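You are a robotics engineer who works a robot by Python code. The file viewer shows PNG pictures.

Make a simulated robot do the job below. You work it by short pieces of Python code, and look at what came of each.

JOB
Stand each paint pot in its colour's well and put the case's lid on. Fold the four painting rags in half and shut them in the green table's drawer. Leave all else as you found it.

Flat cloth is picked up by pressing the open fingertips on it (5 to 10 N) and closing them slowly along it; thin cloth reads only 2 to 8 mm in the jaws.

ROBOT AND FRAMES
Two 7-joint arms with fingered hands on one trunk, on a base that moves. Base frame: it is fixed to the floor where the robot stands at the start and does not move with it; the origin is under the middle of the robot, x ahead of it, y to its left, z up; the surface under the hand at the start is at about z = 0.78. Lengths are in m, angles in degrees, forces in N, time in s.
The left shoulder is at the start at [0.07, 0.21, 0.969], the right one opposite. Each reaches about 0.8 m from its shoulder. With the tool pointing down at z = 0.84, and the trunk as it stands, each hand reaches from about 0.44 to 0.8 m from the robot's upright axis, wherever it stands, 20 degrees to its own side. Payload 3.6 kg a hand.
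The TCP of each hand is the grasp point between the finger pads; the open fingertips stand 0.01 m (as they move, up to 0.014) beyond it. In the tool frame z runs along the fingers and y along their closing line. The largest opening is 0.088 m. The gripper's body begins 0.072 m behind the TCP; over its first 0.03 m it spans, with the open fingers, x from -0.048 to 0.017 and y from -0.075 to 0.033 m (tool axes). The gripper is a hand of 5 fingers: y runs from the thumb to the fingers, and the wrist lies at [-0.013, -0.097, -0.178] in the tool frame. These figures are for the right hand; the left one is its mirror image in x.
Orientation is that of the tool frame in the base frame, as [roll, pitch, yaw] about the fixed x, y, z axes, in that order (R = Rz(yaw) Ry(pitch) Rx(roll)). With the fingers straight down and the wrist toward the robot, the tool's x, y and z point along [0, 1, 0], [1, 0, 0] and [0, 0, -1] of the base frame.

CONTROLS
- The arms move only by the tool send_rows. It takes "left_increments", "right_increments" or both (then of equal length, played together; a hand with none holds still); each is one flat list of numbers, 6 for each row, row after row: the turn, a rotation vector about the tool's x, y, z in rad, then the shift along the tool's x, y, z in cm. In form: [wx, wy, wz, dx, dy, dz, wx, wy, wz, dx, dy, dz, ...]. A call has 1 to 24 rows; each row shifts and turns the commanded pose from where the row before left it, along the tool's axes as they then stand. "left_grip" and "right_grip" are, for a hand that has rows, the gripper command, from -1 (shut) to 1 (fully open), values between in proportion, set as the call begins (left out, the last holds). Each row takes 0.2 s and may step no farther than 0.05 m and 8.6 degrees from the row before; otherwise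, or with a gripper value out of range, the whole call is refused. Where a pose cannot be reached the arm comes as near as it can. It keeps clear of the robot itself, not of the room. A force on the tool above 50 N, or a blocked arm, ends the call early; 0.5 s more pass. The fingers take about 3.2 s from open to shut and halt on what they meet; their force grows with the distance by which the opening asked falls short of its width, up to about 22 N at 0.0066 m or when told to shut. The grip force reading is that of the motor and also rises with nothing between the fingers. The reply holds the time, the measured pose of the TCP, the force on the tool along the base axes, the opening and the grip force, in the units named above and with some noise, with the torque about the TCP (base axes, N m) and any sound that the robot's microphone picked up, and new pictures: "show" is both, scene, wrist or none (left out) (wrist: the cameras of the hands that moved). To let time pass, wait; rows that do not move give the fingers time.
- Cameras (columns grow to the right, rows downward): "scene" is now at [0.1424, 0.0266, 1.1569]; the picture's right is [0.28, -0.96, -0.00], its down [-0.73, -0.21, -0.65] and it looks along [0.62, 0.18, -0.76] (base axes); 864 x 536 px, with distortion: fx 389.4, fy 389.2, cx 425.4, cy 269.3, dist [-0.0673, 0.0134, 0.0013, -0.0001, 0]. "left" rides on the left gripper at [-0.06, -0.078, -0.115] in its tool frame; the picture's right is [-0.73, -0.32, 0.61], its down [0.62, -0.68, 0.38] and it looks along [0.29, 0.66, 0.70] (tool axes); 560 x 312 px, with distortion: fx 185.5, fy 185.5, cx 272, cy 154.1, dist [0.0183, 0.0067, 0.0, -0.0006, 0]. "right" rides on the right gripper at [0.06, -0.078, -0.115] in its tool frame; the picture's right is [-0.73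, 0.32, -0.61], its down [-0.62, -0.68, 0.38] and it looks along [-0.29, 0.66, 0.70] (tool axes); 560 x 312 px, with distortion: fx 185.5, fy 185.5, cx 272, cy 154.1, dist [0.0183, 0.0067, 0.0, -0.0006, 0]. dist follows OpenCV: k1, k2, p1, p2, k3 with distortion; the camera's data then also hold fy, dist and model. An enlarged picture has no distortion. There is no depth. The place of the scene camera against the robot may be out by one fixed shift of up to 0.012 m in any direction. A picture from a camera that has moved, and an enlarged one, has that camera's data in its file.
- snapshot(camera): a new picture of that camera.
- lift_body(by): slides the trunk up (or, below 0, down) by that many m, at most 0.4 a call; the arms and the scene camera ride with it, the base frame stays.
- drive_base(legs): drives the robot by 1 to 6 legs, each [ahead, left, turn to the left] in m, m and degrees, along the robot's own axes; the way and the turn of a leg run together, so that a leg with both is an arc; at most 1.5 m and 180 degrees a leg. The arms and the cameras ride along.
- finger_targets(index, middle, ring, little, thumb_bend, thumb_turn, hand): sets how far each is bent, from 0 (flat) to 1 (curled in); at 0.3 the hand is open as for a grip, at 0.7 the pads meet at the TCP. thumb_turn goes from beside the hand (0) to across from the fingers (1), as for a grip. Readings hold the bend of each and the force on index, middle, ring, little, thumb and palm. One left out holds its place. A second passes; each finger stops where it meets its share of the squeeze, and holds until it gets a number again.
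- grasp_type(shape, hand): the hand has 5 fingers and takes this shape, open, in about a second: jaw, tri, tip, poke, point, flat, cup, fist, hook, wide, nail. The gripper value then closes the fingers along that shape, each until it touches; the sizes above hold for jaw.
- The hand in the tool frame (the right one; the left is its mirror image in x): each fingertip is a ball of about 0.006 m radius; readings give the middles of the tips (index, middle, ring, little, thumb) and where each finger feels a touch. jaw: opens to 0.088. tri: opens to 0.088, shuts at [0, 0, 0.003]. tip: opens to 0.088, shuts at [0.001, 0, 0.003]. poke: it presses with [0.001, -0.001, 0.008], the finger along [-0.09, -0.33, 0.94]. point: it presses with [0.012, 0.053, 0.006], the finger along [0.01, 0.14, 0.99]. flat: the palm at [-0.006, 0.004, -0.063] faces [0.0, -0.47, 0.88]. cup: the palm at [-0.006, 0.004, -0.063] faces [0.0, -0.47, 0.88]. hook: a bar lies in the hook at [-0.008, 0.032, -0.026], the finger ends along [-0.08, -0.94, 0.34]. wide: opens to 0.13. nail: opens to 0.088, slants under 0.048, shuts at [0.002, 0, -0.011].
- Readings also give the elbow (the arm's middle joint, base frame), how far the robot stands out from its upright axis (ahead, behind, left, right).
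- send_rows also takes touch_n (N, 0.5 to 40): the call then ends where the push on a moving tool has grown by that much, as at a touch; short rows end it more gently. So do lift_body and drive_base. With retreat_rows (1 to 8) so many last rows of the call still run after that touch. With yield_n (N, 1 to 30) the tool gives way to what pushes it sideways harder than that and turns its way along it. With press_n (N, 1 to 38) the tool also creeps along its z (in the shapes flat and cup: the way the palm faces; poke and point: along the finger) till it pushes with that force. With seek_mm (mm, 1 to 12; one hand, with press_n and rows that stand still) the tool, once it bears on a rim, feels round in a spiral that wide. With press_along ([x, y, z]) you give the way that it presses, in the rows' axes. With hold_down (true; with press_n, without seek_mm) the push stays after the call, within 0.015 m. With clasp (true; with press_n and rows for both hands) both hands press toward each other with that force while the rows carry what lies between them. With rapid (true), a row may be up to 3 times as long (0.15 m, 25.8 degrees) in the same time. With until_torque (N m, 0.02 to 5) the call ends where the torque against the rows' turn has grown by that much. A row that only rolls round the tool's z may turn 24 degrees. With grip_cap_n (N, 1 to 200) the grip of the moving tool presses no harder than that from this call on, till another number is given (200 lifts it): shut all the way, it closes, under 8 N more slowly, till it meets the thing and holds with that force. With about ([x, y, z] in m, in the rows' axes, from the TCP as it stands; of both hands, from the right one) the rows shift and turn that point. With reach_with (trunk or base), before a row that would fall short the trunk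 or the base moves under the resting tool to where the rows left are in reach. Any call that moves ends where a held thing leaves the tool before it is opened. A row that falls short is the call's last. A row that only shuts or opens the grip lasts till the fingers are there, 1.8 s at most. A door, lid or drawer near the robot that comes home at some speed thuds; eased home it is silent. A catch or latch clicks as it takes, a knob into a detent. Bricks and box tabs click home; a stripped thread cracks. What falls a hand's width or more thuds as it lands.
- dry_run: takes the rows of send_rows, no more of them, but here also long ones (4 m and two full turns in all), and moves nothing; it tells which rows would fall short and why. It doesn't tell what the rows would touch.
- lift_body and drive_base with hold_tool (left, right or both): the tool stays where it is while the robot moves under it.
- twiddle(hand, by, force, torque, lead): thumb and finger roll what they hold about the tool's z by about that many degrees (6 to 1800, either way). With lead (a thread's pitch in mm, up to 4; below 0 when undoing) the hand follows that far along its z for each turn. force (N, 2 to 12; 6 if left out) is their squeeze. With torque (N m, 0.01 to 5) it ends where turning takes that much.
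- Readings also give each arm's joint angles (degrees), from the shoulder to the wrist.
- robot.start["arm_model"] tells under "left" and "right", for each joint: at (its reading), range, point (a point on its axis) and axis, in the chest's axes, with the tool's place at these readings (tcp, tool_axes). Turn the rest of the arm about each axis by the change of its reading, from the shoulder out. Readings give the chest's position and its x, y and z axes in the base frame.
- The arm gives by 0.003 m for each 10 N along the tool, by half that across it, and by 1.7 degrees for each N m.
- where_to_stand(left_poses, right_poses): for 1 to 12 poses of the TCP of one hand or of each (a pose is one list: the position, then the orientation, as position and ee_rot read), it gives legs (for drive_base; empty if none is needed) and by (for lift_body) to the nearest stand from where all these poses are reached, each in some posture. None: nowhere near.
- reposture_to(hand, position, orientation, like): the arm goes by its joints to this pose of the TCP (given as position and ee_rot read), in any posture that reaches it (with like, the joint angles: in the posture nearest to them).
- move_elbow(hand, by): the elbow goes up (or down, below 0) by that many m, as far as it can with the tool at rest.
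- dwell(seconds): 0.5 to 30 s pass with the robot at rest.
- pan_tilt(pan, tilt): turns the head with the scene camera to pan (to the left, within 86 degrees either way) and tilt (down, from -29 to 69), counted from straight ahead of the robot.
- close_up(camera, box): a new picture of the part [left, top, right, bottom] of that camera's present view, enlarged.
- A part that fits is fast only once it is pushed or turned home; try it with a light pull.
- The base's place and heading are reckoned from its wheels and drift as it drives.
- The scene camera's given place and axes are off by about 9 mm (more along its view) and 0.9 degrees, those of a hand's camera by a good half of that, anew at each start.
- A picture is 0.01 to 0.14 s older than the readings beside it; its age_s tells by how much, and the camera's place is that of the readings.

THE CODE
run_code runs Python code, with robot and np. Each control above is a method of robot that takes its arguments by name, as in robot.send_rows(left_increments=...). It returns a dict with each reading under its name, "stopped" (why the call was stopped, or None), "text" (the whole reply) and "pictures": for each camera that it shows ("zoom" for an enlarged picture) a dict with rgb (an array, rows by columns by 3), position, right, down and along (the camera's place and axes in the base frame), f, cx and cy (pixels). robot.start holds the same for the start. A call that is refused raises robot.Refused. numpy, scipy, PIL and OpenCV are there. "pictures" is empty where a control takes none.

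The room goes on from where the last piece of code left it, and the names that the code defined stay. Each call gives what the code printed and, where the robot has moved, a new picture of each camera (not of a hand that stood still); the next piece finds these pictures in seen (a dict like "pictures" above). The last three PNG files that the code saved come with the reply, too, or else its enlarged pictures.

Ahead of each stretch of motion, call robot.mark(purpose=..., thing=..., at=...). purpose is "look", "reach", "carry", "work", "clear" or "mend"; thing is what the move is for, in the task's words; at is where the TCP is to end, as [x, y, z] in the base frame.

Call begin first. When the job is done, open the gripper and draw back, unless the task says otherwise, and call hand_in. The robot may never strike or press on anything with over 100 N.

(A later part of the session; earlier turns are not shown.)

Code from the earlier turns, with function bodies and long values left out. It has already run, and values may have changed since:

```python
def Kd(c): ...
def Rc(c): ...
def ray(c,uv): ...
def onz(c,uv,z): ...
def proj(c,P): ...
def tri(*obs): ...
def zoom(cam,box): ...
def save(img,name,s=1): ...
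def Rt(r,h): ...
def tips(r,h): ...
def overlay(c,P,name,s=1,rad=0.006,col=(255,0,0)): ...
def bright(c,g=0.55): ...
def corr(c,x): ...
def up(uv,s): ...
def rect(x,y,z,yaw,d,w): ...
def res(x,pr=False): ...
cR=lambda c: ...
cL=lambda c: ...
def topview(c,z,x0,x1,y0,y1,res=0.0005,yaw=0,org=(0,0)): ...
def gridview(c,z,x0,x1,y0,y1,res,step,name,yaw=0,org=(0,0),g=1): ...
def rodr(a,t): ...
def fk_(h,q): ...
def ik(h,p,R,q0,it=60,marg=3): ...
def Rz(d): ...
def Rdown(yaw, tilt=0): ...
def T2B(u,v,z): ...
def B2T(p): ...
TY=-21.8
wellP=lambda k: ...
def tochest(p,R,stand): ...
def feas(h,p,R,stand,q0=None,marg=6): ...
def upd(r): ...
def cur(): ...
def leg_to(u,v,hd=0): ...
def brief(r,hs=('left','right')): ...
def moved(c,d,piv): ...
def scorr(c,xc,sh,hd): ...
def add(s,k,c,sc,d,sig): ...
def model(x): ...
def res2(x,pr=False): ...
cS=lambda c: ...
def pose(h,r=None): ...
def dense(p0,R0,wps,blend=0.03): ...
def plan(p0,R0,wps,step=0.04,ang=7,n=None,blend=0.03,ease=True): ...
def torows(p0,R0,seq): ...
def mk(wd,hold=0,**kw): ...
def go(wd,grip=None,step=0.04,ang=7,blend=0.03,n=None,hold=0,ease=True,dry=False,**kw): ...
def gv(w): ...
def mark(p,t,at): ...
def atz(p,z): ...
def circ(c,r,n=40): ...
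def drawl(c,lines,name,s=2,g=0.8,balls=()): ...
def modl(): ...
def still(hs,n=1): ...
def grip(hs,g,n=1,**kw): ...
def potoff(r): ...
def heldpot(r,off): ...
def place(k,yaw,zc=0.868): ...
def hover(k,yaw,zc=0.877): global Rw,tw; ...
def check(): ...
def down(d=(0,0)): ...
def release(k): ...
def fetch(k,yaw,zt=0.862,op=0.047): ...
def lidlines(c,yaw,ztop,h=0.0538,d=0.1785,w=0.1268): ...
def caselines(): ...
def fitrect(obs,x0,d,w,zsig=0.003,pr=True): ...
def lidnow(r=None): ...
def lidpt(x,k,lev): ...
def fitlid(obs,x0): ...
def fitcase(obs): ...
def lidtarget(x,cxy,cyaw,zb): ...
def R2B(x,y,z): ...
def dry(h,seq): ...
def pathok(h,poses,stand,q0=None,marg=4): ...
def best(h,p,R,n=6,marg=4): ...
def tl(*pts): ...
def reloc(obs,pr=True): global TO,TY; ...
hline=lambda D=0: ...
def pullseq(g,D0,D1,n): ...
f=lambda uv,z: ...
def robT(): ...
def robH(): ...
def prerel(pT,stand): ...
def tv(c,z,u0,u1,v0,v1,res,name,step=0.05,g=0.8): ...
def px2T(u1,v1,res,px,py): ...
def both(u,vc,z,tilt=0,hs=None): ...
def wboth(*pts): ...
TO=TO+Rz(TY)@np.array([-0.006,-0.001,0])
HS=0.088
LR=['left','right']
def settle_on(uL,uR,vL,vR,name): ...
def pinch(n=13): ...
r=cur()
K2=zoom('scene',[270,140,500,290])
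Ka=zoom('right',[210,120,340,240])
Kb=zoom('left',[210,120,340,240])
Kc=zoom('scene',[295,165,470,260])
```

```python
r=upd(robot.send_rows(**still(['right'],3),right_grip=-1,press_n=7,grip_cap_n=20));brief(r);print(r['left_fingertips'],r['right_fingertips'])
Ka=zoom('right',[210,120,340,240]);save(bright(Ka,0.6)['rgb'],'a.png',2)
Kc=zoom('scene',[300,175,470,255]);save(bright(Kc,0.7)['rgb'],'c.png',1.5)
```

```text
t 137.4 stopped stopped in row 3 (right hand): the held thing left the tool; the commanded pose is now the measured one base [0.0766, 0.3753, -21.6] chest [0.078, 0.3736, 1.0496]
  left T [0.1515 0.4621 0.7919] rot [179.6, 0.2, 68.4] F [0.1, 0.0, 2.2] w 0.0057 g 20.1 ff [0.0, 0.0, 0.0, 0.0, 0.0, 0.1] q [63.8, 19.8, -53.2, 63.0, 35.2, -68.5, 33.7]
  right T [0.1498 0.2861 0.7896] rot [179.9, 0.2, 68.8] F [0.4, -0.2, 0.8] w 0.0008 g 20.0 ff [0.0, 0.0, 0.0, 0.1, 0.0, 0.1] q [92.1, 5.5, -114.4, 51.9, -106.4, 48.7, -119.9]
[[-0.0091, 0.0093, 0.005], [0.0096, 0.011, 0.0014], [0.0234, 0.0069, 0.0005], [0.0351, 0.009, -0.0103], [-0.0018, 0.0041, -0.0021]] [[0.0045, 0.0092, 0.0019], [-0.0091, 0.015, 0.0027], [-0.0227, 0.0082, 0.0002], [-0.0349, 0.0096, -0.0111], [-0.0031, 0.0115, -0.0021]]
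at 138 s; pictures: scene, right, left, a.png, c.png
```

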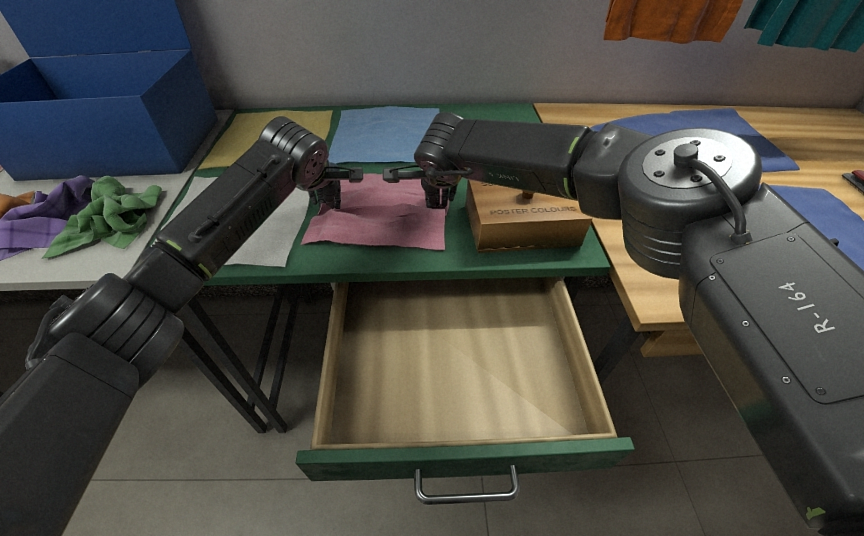

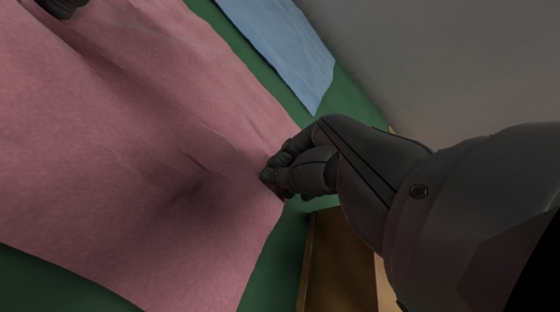

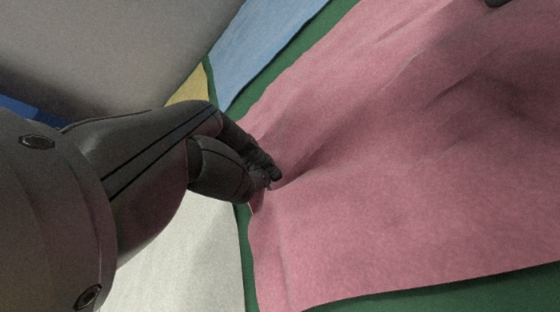

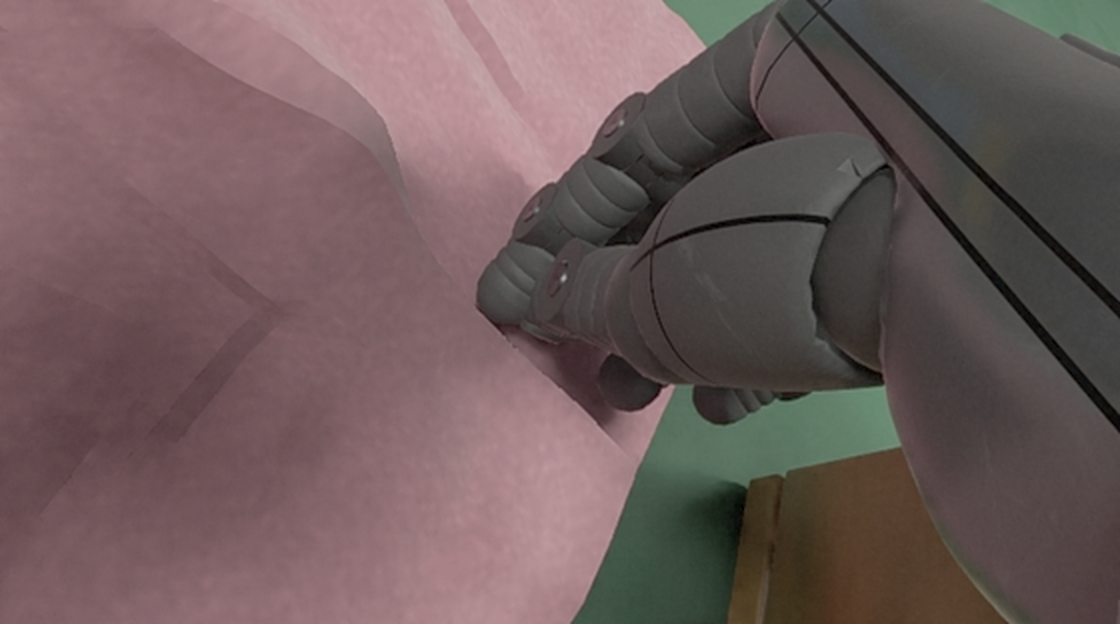

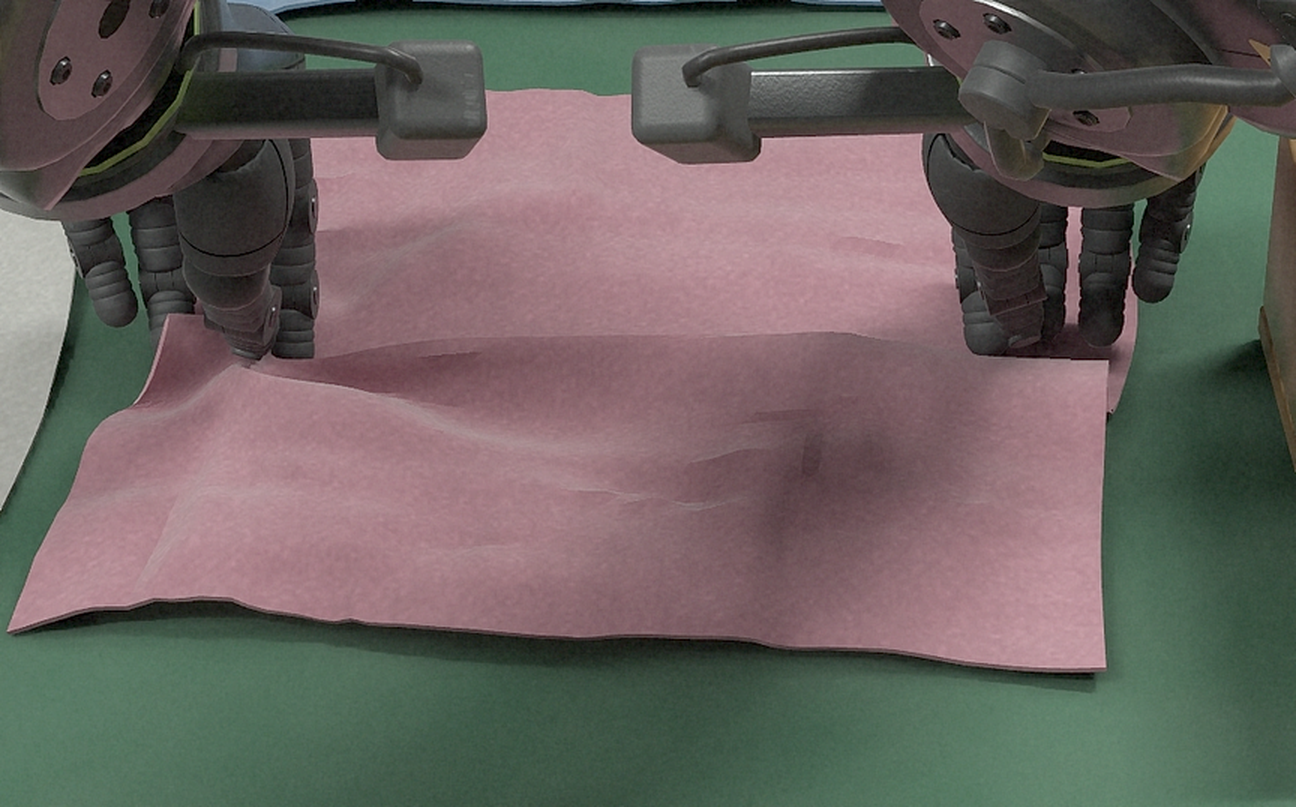

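```python
Ka=zoom('scene',[400,185,470,255]);save(bright(Ka,0.6)['rgb'],'a.png',1.4)
Kb=zoom('scene',[295,180,365,250]);save(bright(Kb,0.6)['rgb'],'b.png',1.4)
Kd_=zoom('left',[200,110,400,312]);save(bright(Kd_,0.7)['rgb'],'c.png',2.4)
```

```text
at 138 s; pictures: a.png, b.png, c.png
```

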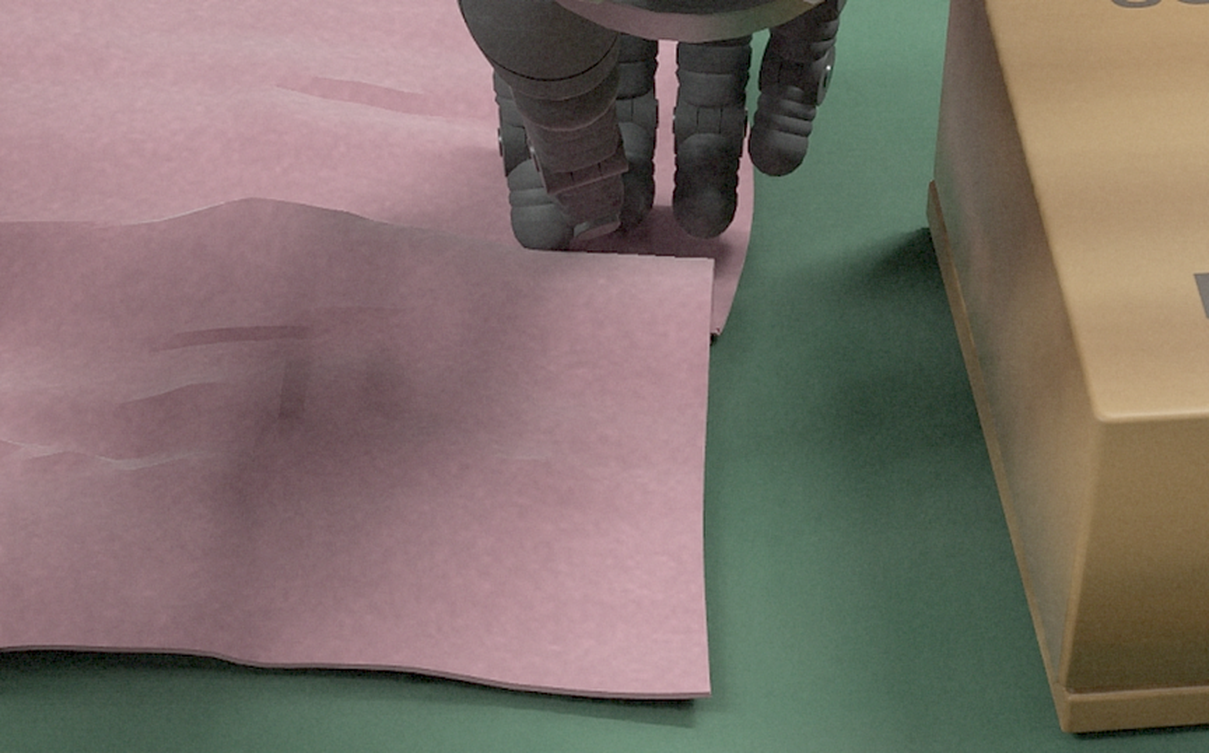

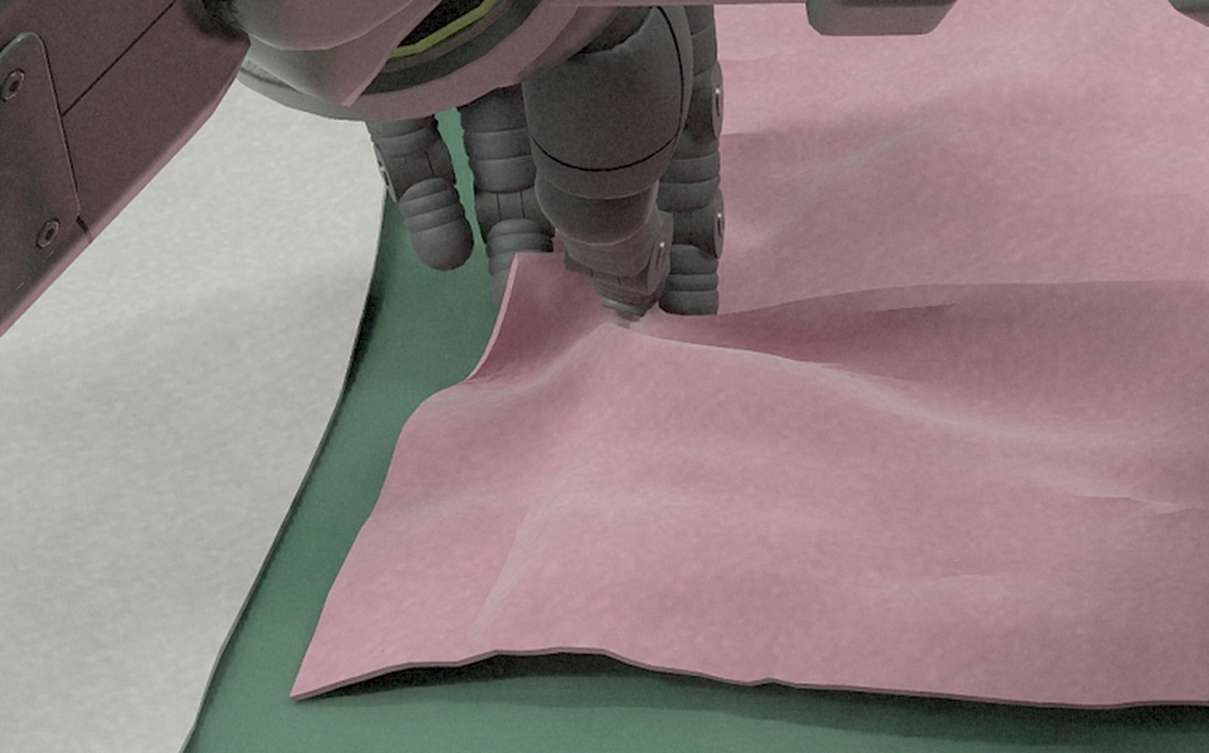

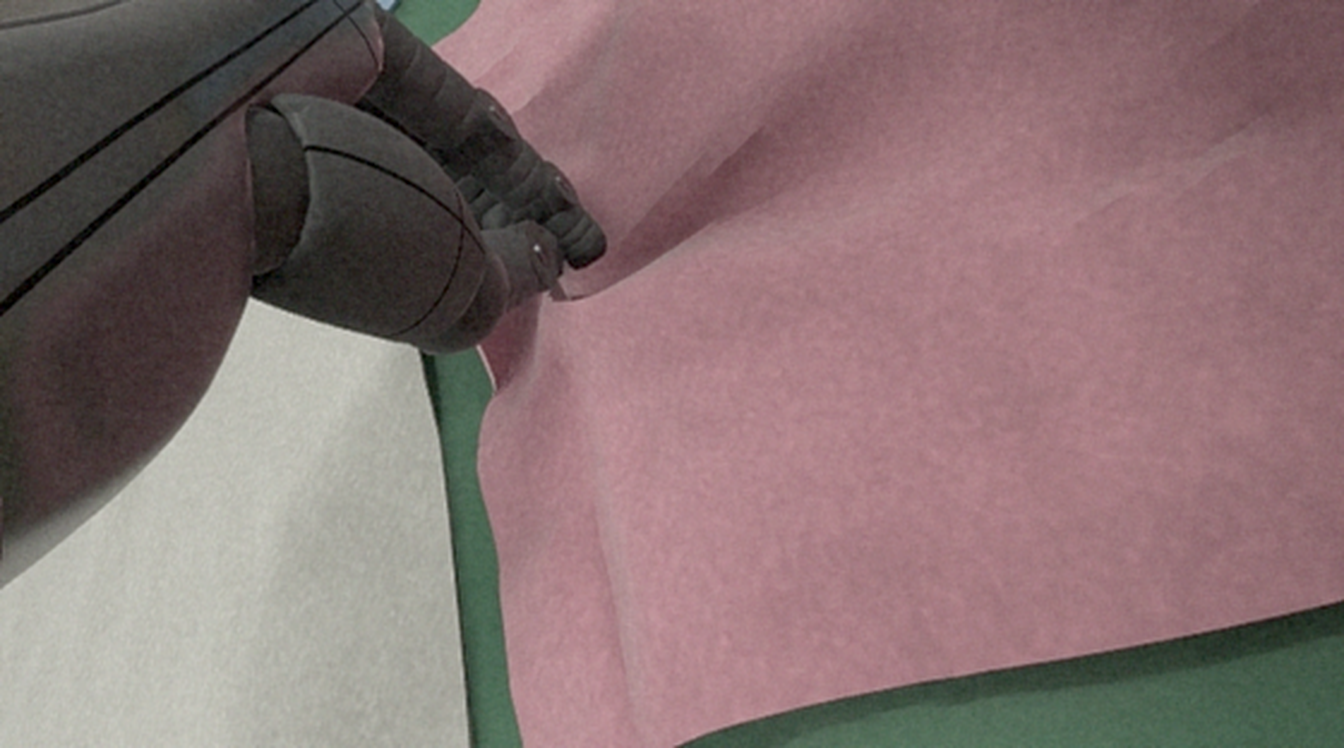

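```python
pl,Rl=pose('left');pr,Rr=pose('right');mark('mend','pink painting rag',pr+[0,0,0.022])
r=go({'left':[(pl+[0,0,0.03],Rl)],'right':[(pr+[0,0,0.022],Rr)]},grip={'left':-1,'right':gv(0.045)},n=4,hold=1);brief(r);print(r['left_fingertips'])
Kc=zoom('scene',[285,160,475,270]);save(bright(Kc,0.7)['rgb'],'a.png',1.5)
Ka=zoom('right',[170,110,370,280]);save(bright(Ka,0.6)['rgb'],'b.png',2.2)
Kb=zoom('left',[190,110,390,280]);save(bright(Kb,0.6)['rgb'],'c.png',2.2)
```

```text
t 139.2 stopped None base [0.0766, 0.3753, -21.6] chest [0.0782, 0.3733, 1.0497]
  left T [0.1515 0.4623 0.8211] rot [179.6, 0.2, 68.4] F [0.7, -0.5, -0.1] w 0.0034 g 19.7 ff [0.0, 0.0, 0.0, 0.1, 0.0, 0.0] q [66.0, 20.1, -52.1, 64.6, 36.3, -72.0, 33.1]
  right T [0.1493 0.2856 0.8112] rot [-180.0, 0.2, 68.8] F [0.4, -0.2, -0.7] w 0.0441 g 0.1 ff [0.0, 0.1, 0.1, 0.0, 0.0, 0.0] q [94.3, 6.4, -113.5, 53.6, -105.2, 50.6, -120.5]
[[-0.0037, 0.0015, 0.0016], [0.0101, 0.0145, 0.0033], [0.023, 0.0053, 0.0], [0.0353, 0.005, -0.0102], [0.0048, 0.0058, -0.0028]]
at 139 s; pictures: scene, right, left, a.png, b.png, c.png
```

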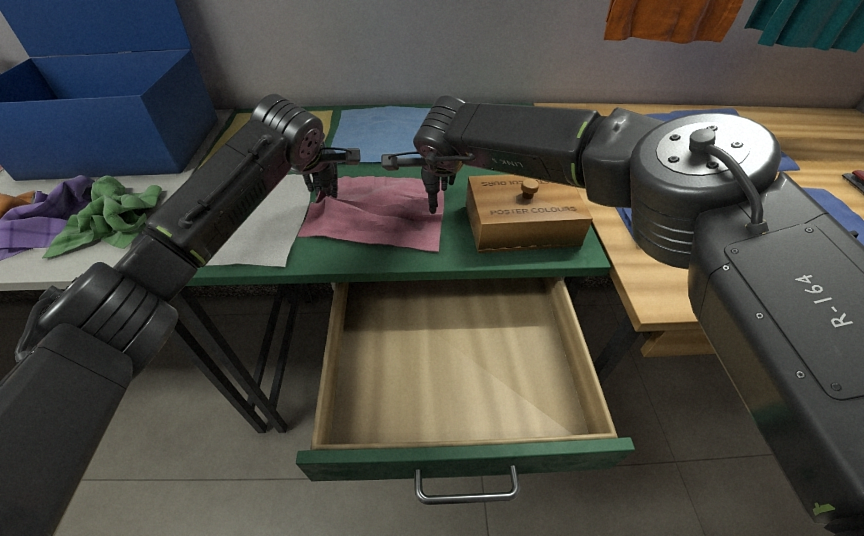

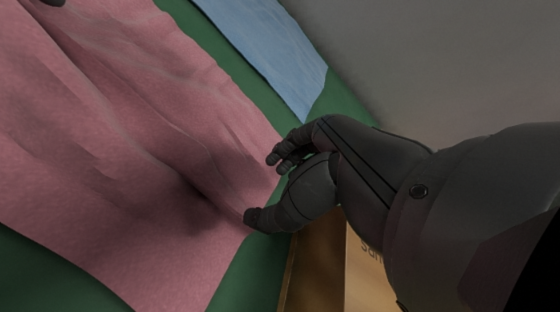

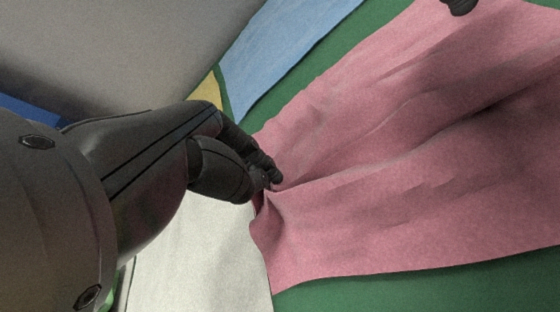

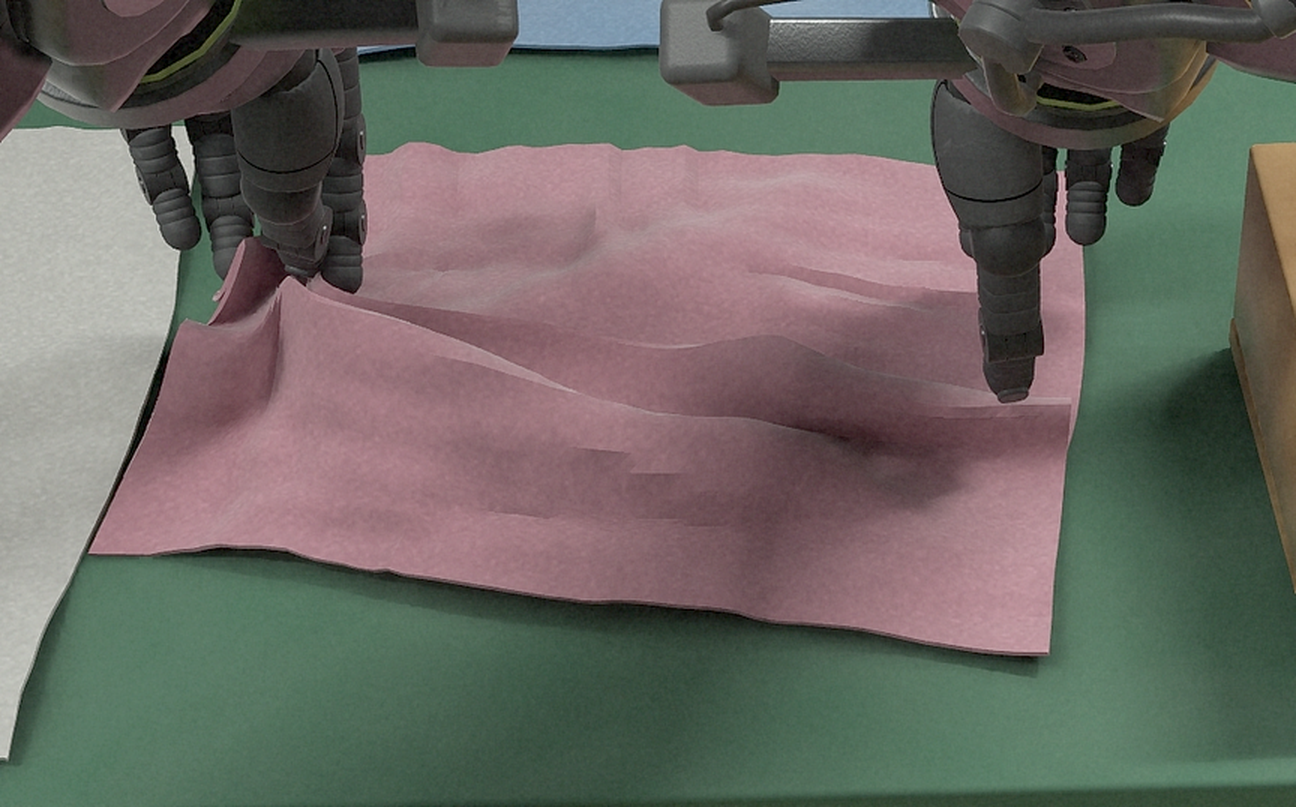

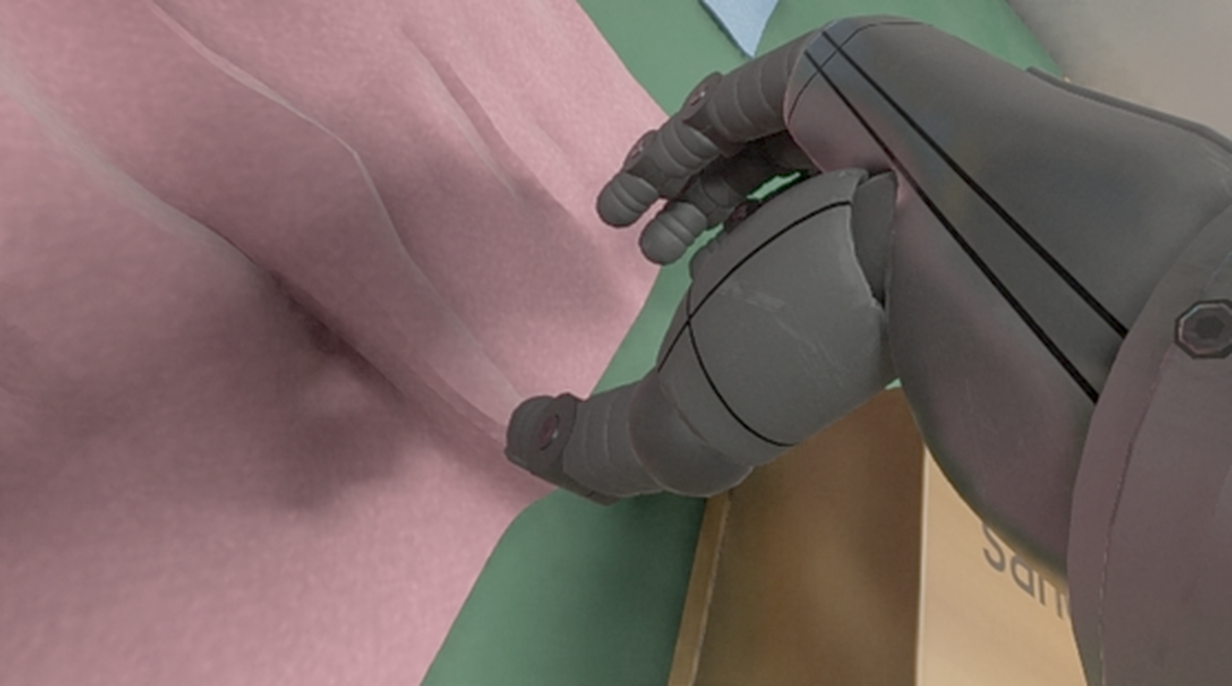

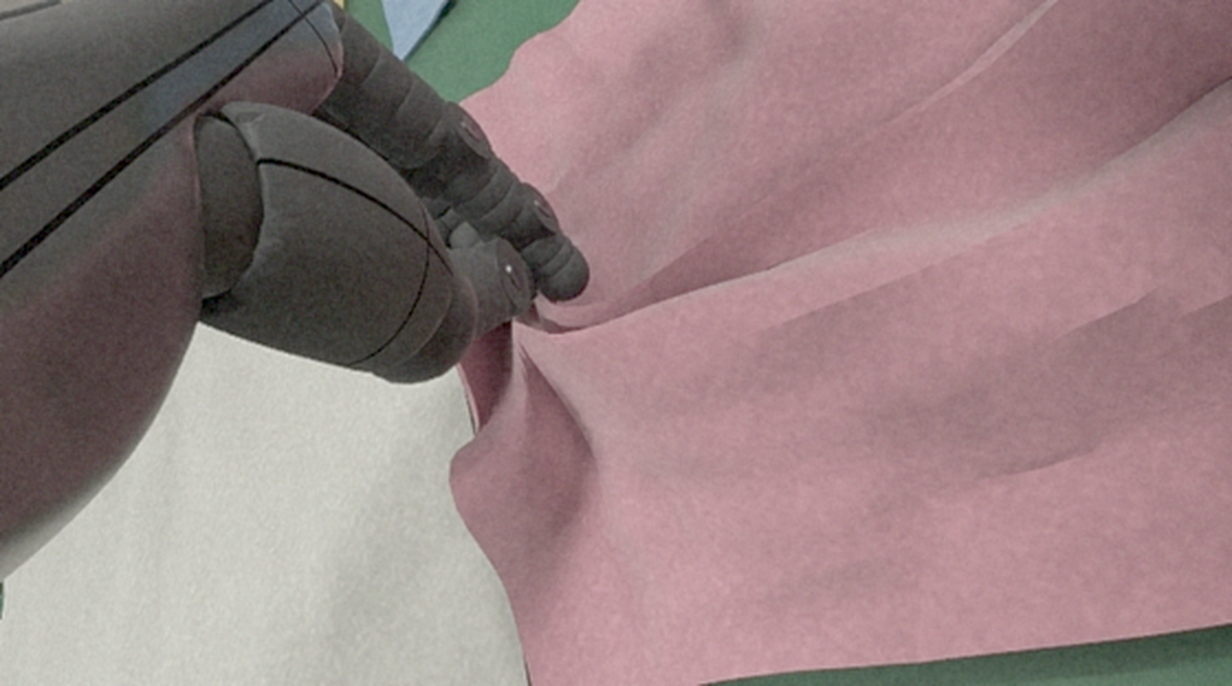

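```python
P,e=tri((cS(Kc),up((775,336),1.5)),(cR(Ka),up((355,150),2.2)));print('hump',B2T(P),e)
def line_tri(ca,uva,cb,l0,l1):
    o,v=ray(ca,uva);ob,v0=ray(cb,l0);_,v1=ray(cb,l1);n=np.cross(v0,v1);return o+v*((ob-o)@n)/(v@n)
for uv in [(880,374),(950,388)]: print('ridge',B2T(line_tri(cS(Kc),up(uv,1.5),cR(Ka),up((415,268),2.2),up((510,385),2.2))))
for z in (0.782,0.79,0.80): print(z,'apex edge',B2T(onz(cS(Kc),up((1070,400),1.5),z)),'near corner',B2T(onz(cS(Kc),up((1049,655),1.5),z)),'far',B2T(onz(cS(Kc),up((1060,172),1.5),z)))
Kd_=zoom('scene',[395,175,465,260]);save(bright(Kd_,0.6)['rgb'],'a.png',1.4)
Ke=zoom('left',[380,0,560,150]);save(bright(Ke,0.6)['rgb'],'b.png',2)
```

```text
hump [0.1524 0.3449 0.7957] [0.0013, 0.0013]
ridge [0.1429 0.3183 0.7895]
ridge [0.139  0.2998 0.7873]
0.782 apex edge [0.1394 0.2675 0.782 ] near corner [0.0438 0.2786 0.782 ] far [0.2428 0.2641 0.782 ]
0.79 apex edge [0.1299 0.2684 0.79  ] near corner [0.036  0.2793 0.79  ] far [0.2315 0.265  0.79  ]
0.8 apex edge [0.118  0.2694 0.8   ] near corner [0.0262 0.2801 0.8   ] far [0.2174 0.2661 0.8   ]
at 139 s; pictures: a.png, b.png
```

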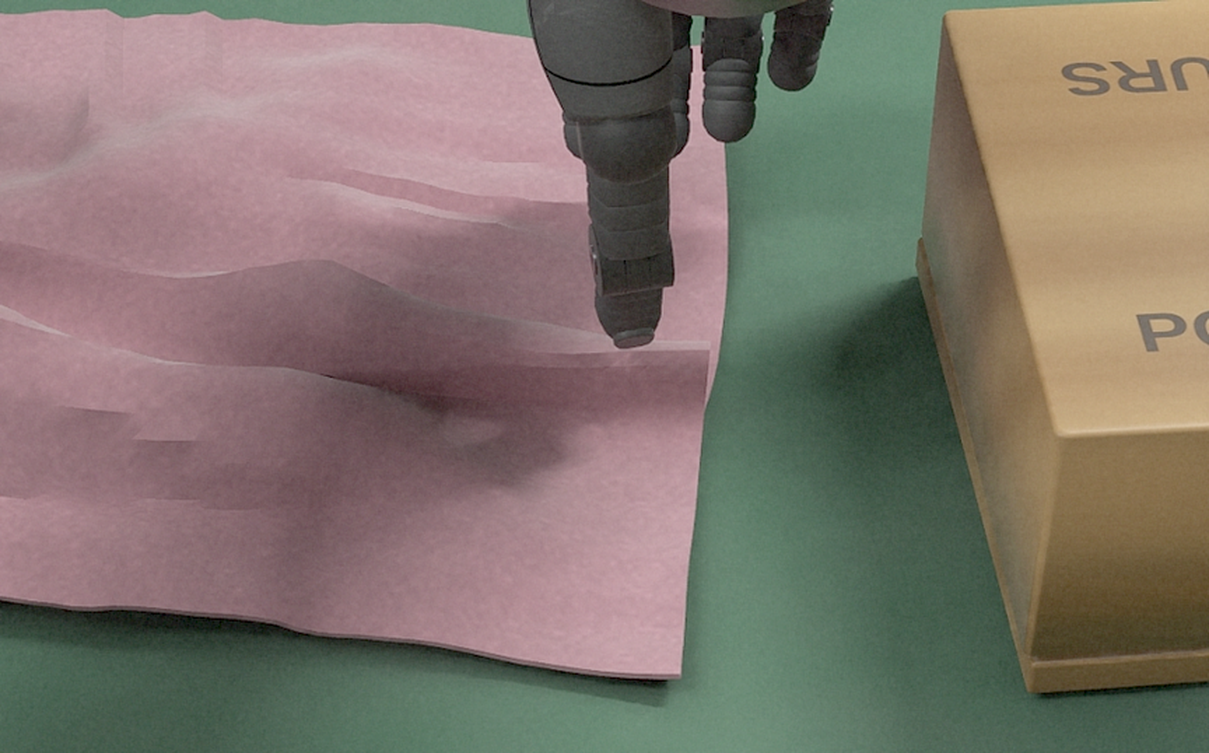

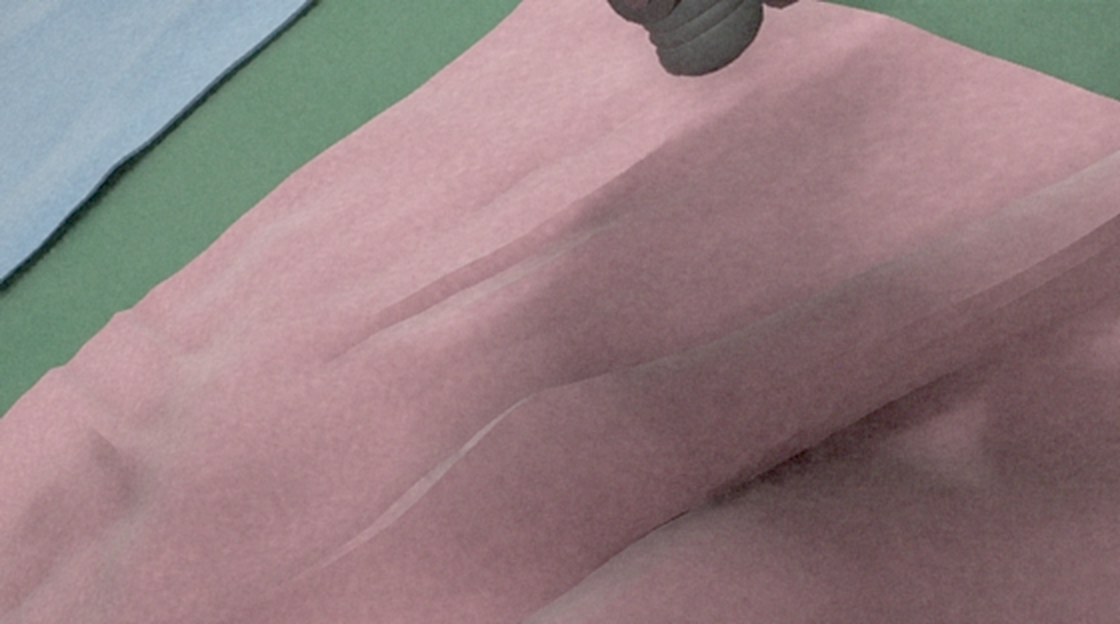

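```python
pl,Rl=pose('left');pr,Rr=pose('right');U=Rz(TY)@np.array([1.,0,0]);V=Rz(TY)@np.array([0,1.,0])
tR=T2B(0.079,0.308,0.815);mark('mend','pink painting rag',T2B(0.128,0.462,0.797))
r=go({'left':[(T2B(0.128,0.462,0.797),Rdown(TY))],'right':[(T2B(0.13,0.29,0.822),Rdown(TY)),(tR,Rdown(TY))]},grip={'left':-1,'right':gv(0.05)},n=5)
r=grip(['left'],gv(0.05));brief(r)
Kc=zoom('scene',[285,160,475,280]);save(bright(Kc,0.7)['rgb'],'a.png',1.5)
tv(cS(Kc),0.781,0.0,0.3,0.2,0.55,0.0004,'c.png',g=0.7)
```

```text
t 141.8 stopped None base [0.0766, 0.3753, -21.6] chest [0.078, 0.3734, 1.0497]
  left T [0.1277 0.4621 0.7971] rot [-179.9, 0.1, 68.4] F [0.4, -0.4, 0.5] w 0.0502 g 0.2 ff [0.1, 0.0, 0.0, 0.0, 0.1, 0.0] q [61.3, 23.2, -52.4, 72.2, 34.7, -73.0, 36.7]
  right T [0.0788 0.3081 0.8153] rot [179.8, 0.0, 68.4] F [0.5, -0.4, -0.3] w 0.0483 g 0.0 ff [0.0, 0.0, 0.0, 0.0, 0.0, 0.0] q [100.2, 11.7, -116.0, 78.1, -114.2, 56.3, -99.6]
at 142 s; pictures: scene, right, left, a.png, c.png
```

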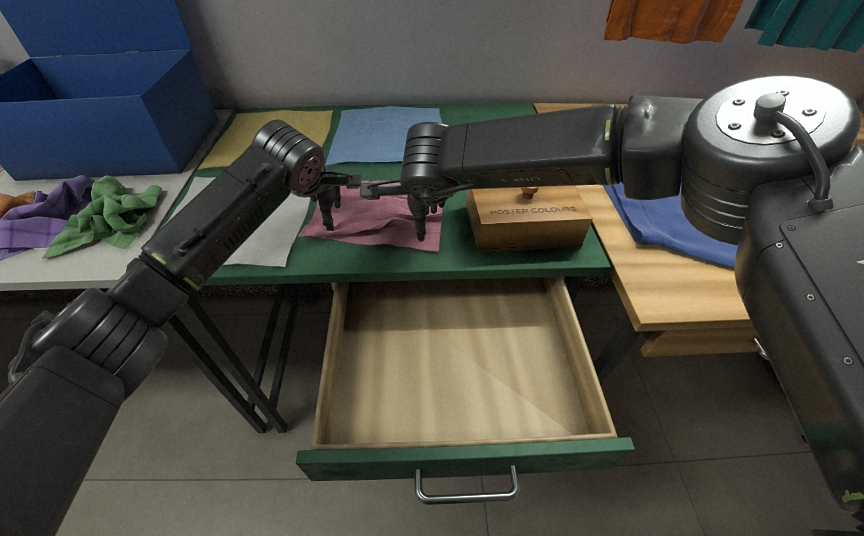

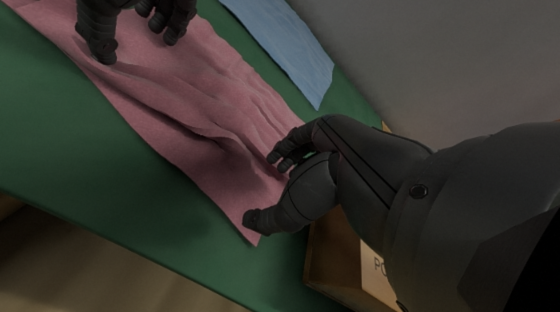

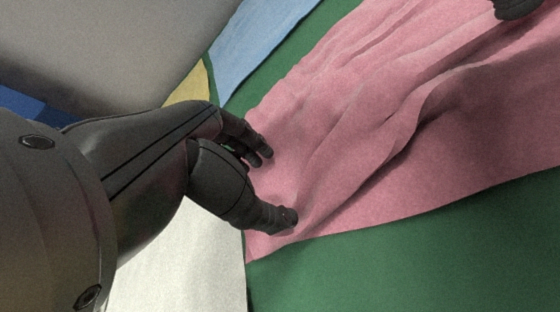

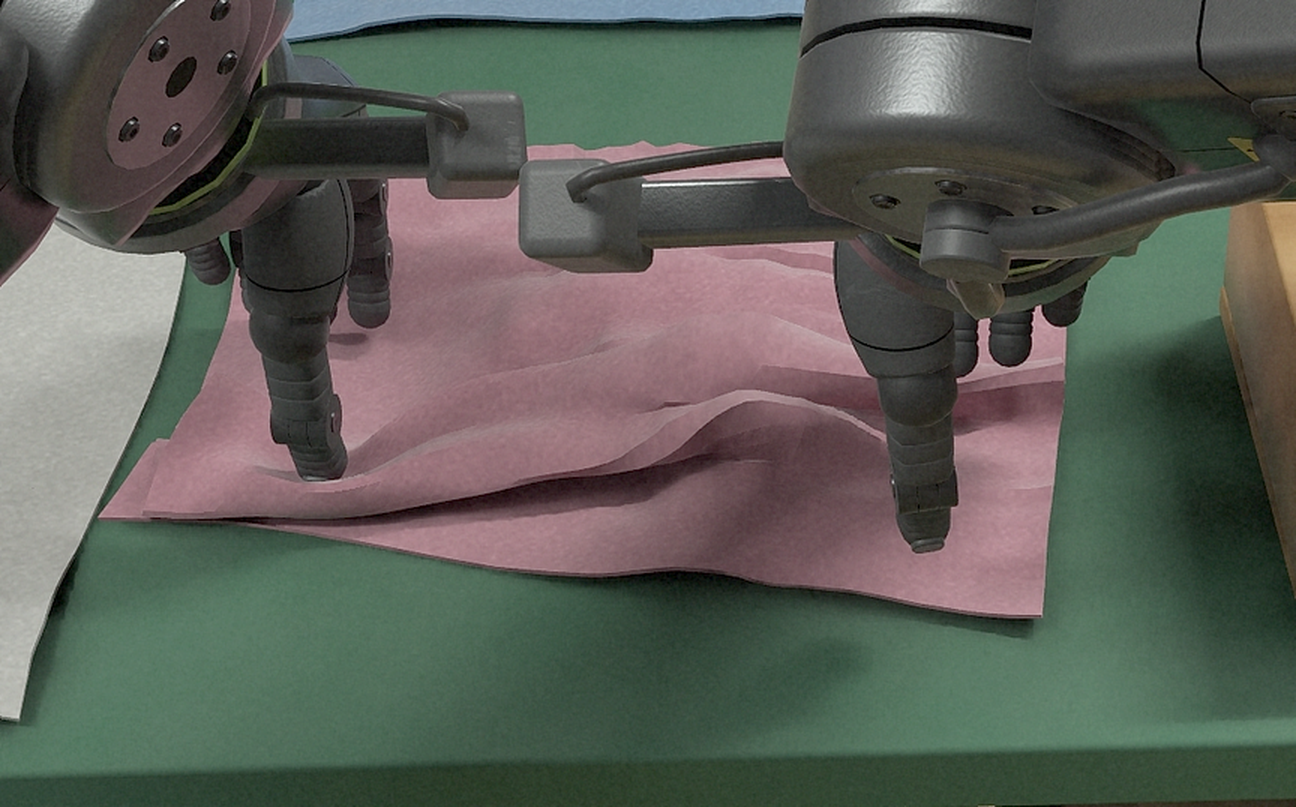

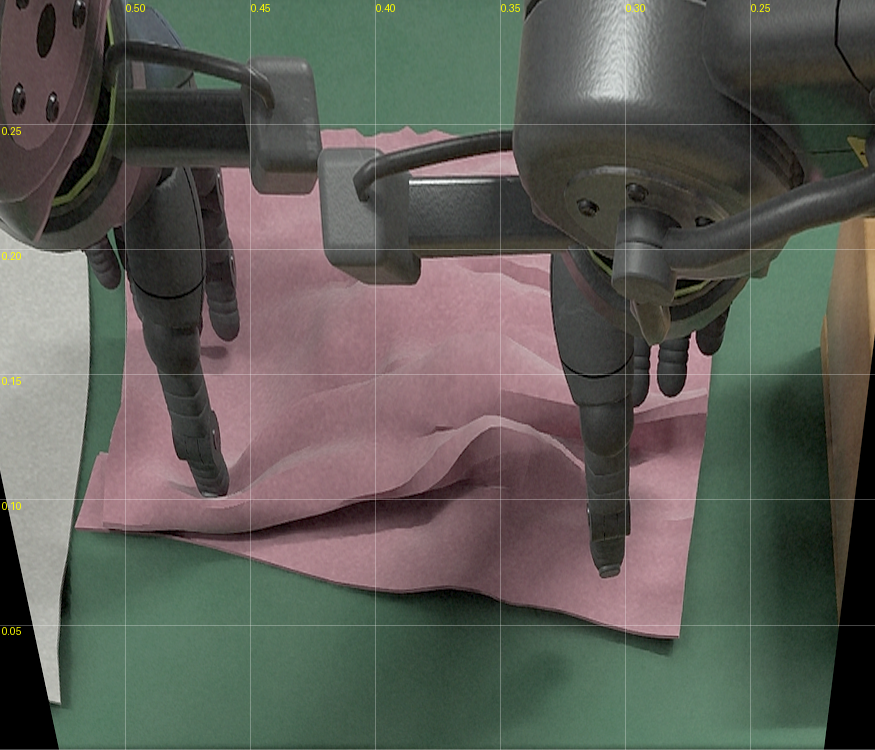

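```python
tR=T2B(0.084,0.307,0.793);mark('reach','pink painting rag',tR)
r=go({'right':[(tR,Rdown(TY))]},step=0.012)
mark('work','pink painting rag',tR-[0,0,0.004])
r=upd(robot.send_rows(**still(['right'],5),press_n=6));brief(r,['right']);print(Rz(TY).T@np.array(r['right_ft_torque']))
r=upd(robot.send_rows(**still(['right'],2),right_grip=gv(0.016),press_n=6));brief(r,['right']);print(r['right_fingertips'],r['right_bend'])
Ka=zoom('right',[190,120,350,260]);save(bright(Ka,0.6)['rgb'],'a.png',2)
Kb=zoom('scene',[385,195,455,265]);save(bright(Kb,0.6)['rgb'],'b.png',1.2)
```

```text
t 144.1 stopped None base [0.0766, 0.3753, -21.6] chest [0.0772, 0.3736, 1.0498]
  right T [0.0841 0.3068 0.79  ] rot [179.8, -0.1, 68.4] F [0.0, -1.0, 6.8] w 0.0489 g 0.1 ff [0.0, 0.0, 0.1, 0.0, 0.0, 0.0] q [97.1, 10.6, -117.0, 75.1, -116.2, 54.1, -99.3]
[ 0.0391  0.037  -0.01  ]
t 145.8 stopped None base [0.0766, 0.3753, -21.6] chest [0.0773, 0.3733, 1.0498]
  right T [0.0844 0.3064 0.7894] rot [179.6, -0.1, 68.3] F [1.1, -2.6, 4.8] w 0.0097 g 3.8 ff [0.0, 0.1, 0.1, 0.0, 0.0, 0.0] q [97.1, 10.6, -117.1, 75.2, -116.5, 54.1, -99.0]
[[0.0049, 0.0079, 0.0033], [-0.0089, 0.0079, 0.0023], [-0.0229, 0.0063, 0.0002], [-0.0364, 0.0082, -0.0096], [0.001, -0.0034, -0.0014]] [0.69, 0.69, 0.7, 0.7, 0.66, 1.0]
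at 146 s; pictures: scene, right, a.png, b.png
```

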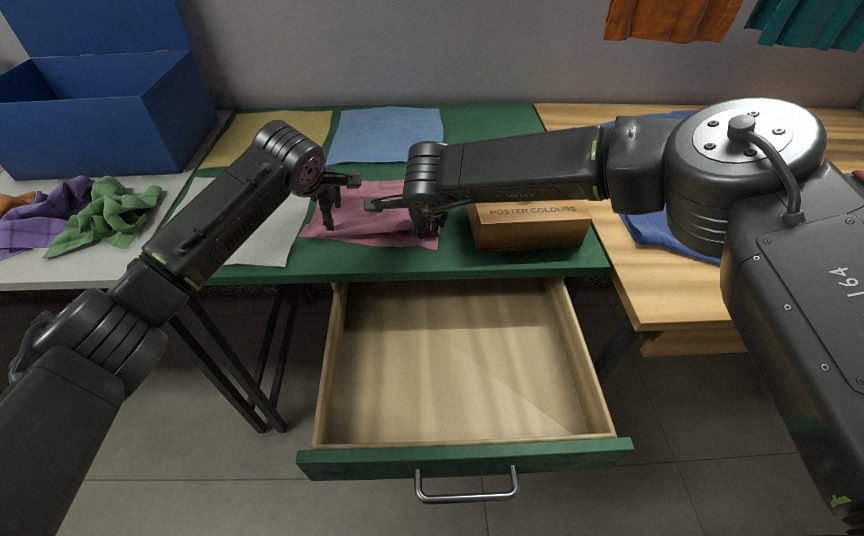

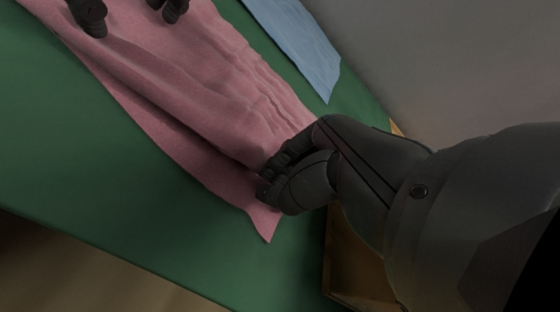

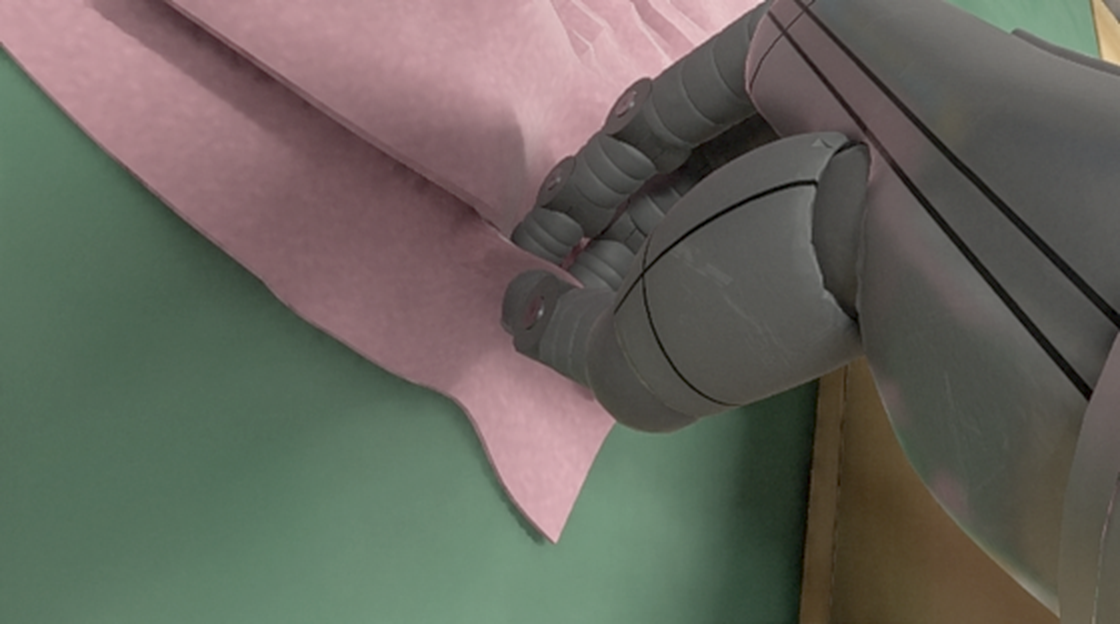

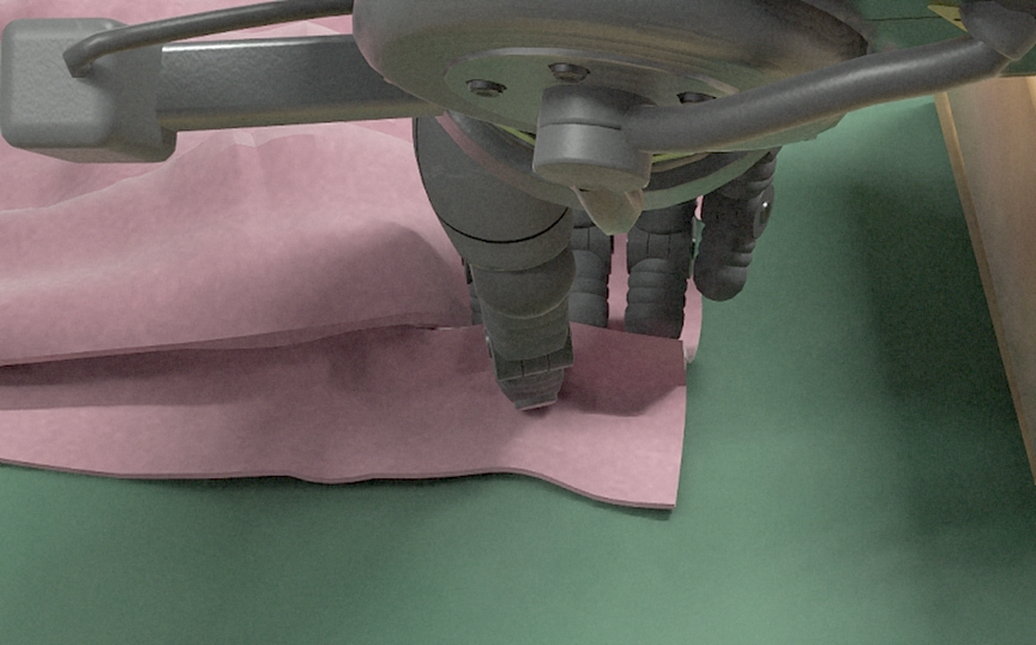

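```python
r=upd(robot.send_rows(**still(['right'],3),right_grip=-1));brief(r,['right']);print(r['right_fingertips'],r['right_bend'])
pr,Rr=pose('right');pl,Rl=pose('left');mark('carry','pink painting rag',pr+[0,0,0.04])
r=go({'right':[(pr+[0,0,0.04]-V*0.01,Rr)],'left':[(pl+[0,0,0.012]+U*0.02+V*0.015,Rl)]},n=4,hold=1);brief(r);print(r['right_fingertips'])
Ka=zoom('right',[150,100,370,290]);save(bright(Ka,0.6)['rgb'],'a.png',2)
Kc=zoom('scene',[285,160,475,280]);save(bright(Kc,0.7)['rgb'],'b.png',1.5)
```

```text
t 147.7 stopped None base [0.0766, 0.3754, -21.6] chest [0.0771, 0.3737, 1.0498]
  right T [0.084  0.3078 0.7901] rot [179.6, -0.1, 68.4] F [1.5, 0.7, 6.7] w 0.0008 g 19.7 ff [0.0, 0.0, 0.0, 0.1, 0.0, 0.1] q [97.1, 10.5, -117.0, 75.2, -116.4, 54.1, -99.0]
[[0.0047, 0.0036, 0.0034], [-0.0098, 0.006, 0.0027], [-0.0229, -0.0004, 0.0008], [-0.0357, 0.0003, -0.0096], [-0.0018, -0.0029, -0.0003]] [0.7, 0.7, 0.71, 0.72, 0.69, 1.0]
t 149.1 stopped None base [0.0766, 0.3753, -21.6] chest [0.078, 0.3733, 1.0497]
  left T [0.1479 0.4766 0.8091] rot [-179.9, 0.2, 68.4] F [-0.2, -0.3, 0.1] w 0.0502 g 0.1 ff [0.0, 0.1, 0.0, 0.1, 0.0, 0.1] q [64.3, 21.8, -51.4, 65.3, 36.7, -71.2, 32.0]
  right T [0.0839 0.2975 0.827 ] rot [179.8, -0.1, 68.4] F [0.1, 0.1, -0.2] w 0.0 g 20.4 ff [0.0, 0.0, 0.0, 0.0, 0.1, 0.0] q [101.1, 13.3, -115.3, 78.3, -113.0, 56.4, -101.9]
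[[0.0071, 0.0028, 0.0036], [-0.0092, 0.0057, 0.0036], [-0.0231, -0.0009, 0.0014], [-0.0358, -0.0005, -0.0098], [-0.0018, -0.0029, -0.0003]]
at 149 s; pictures: scene, right, left, a.png, b.png
```

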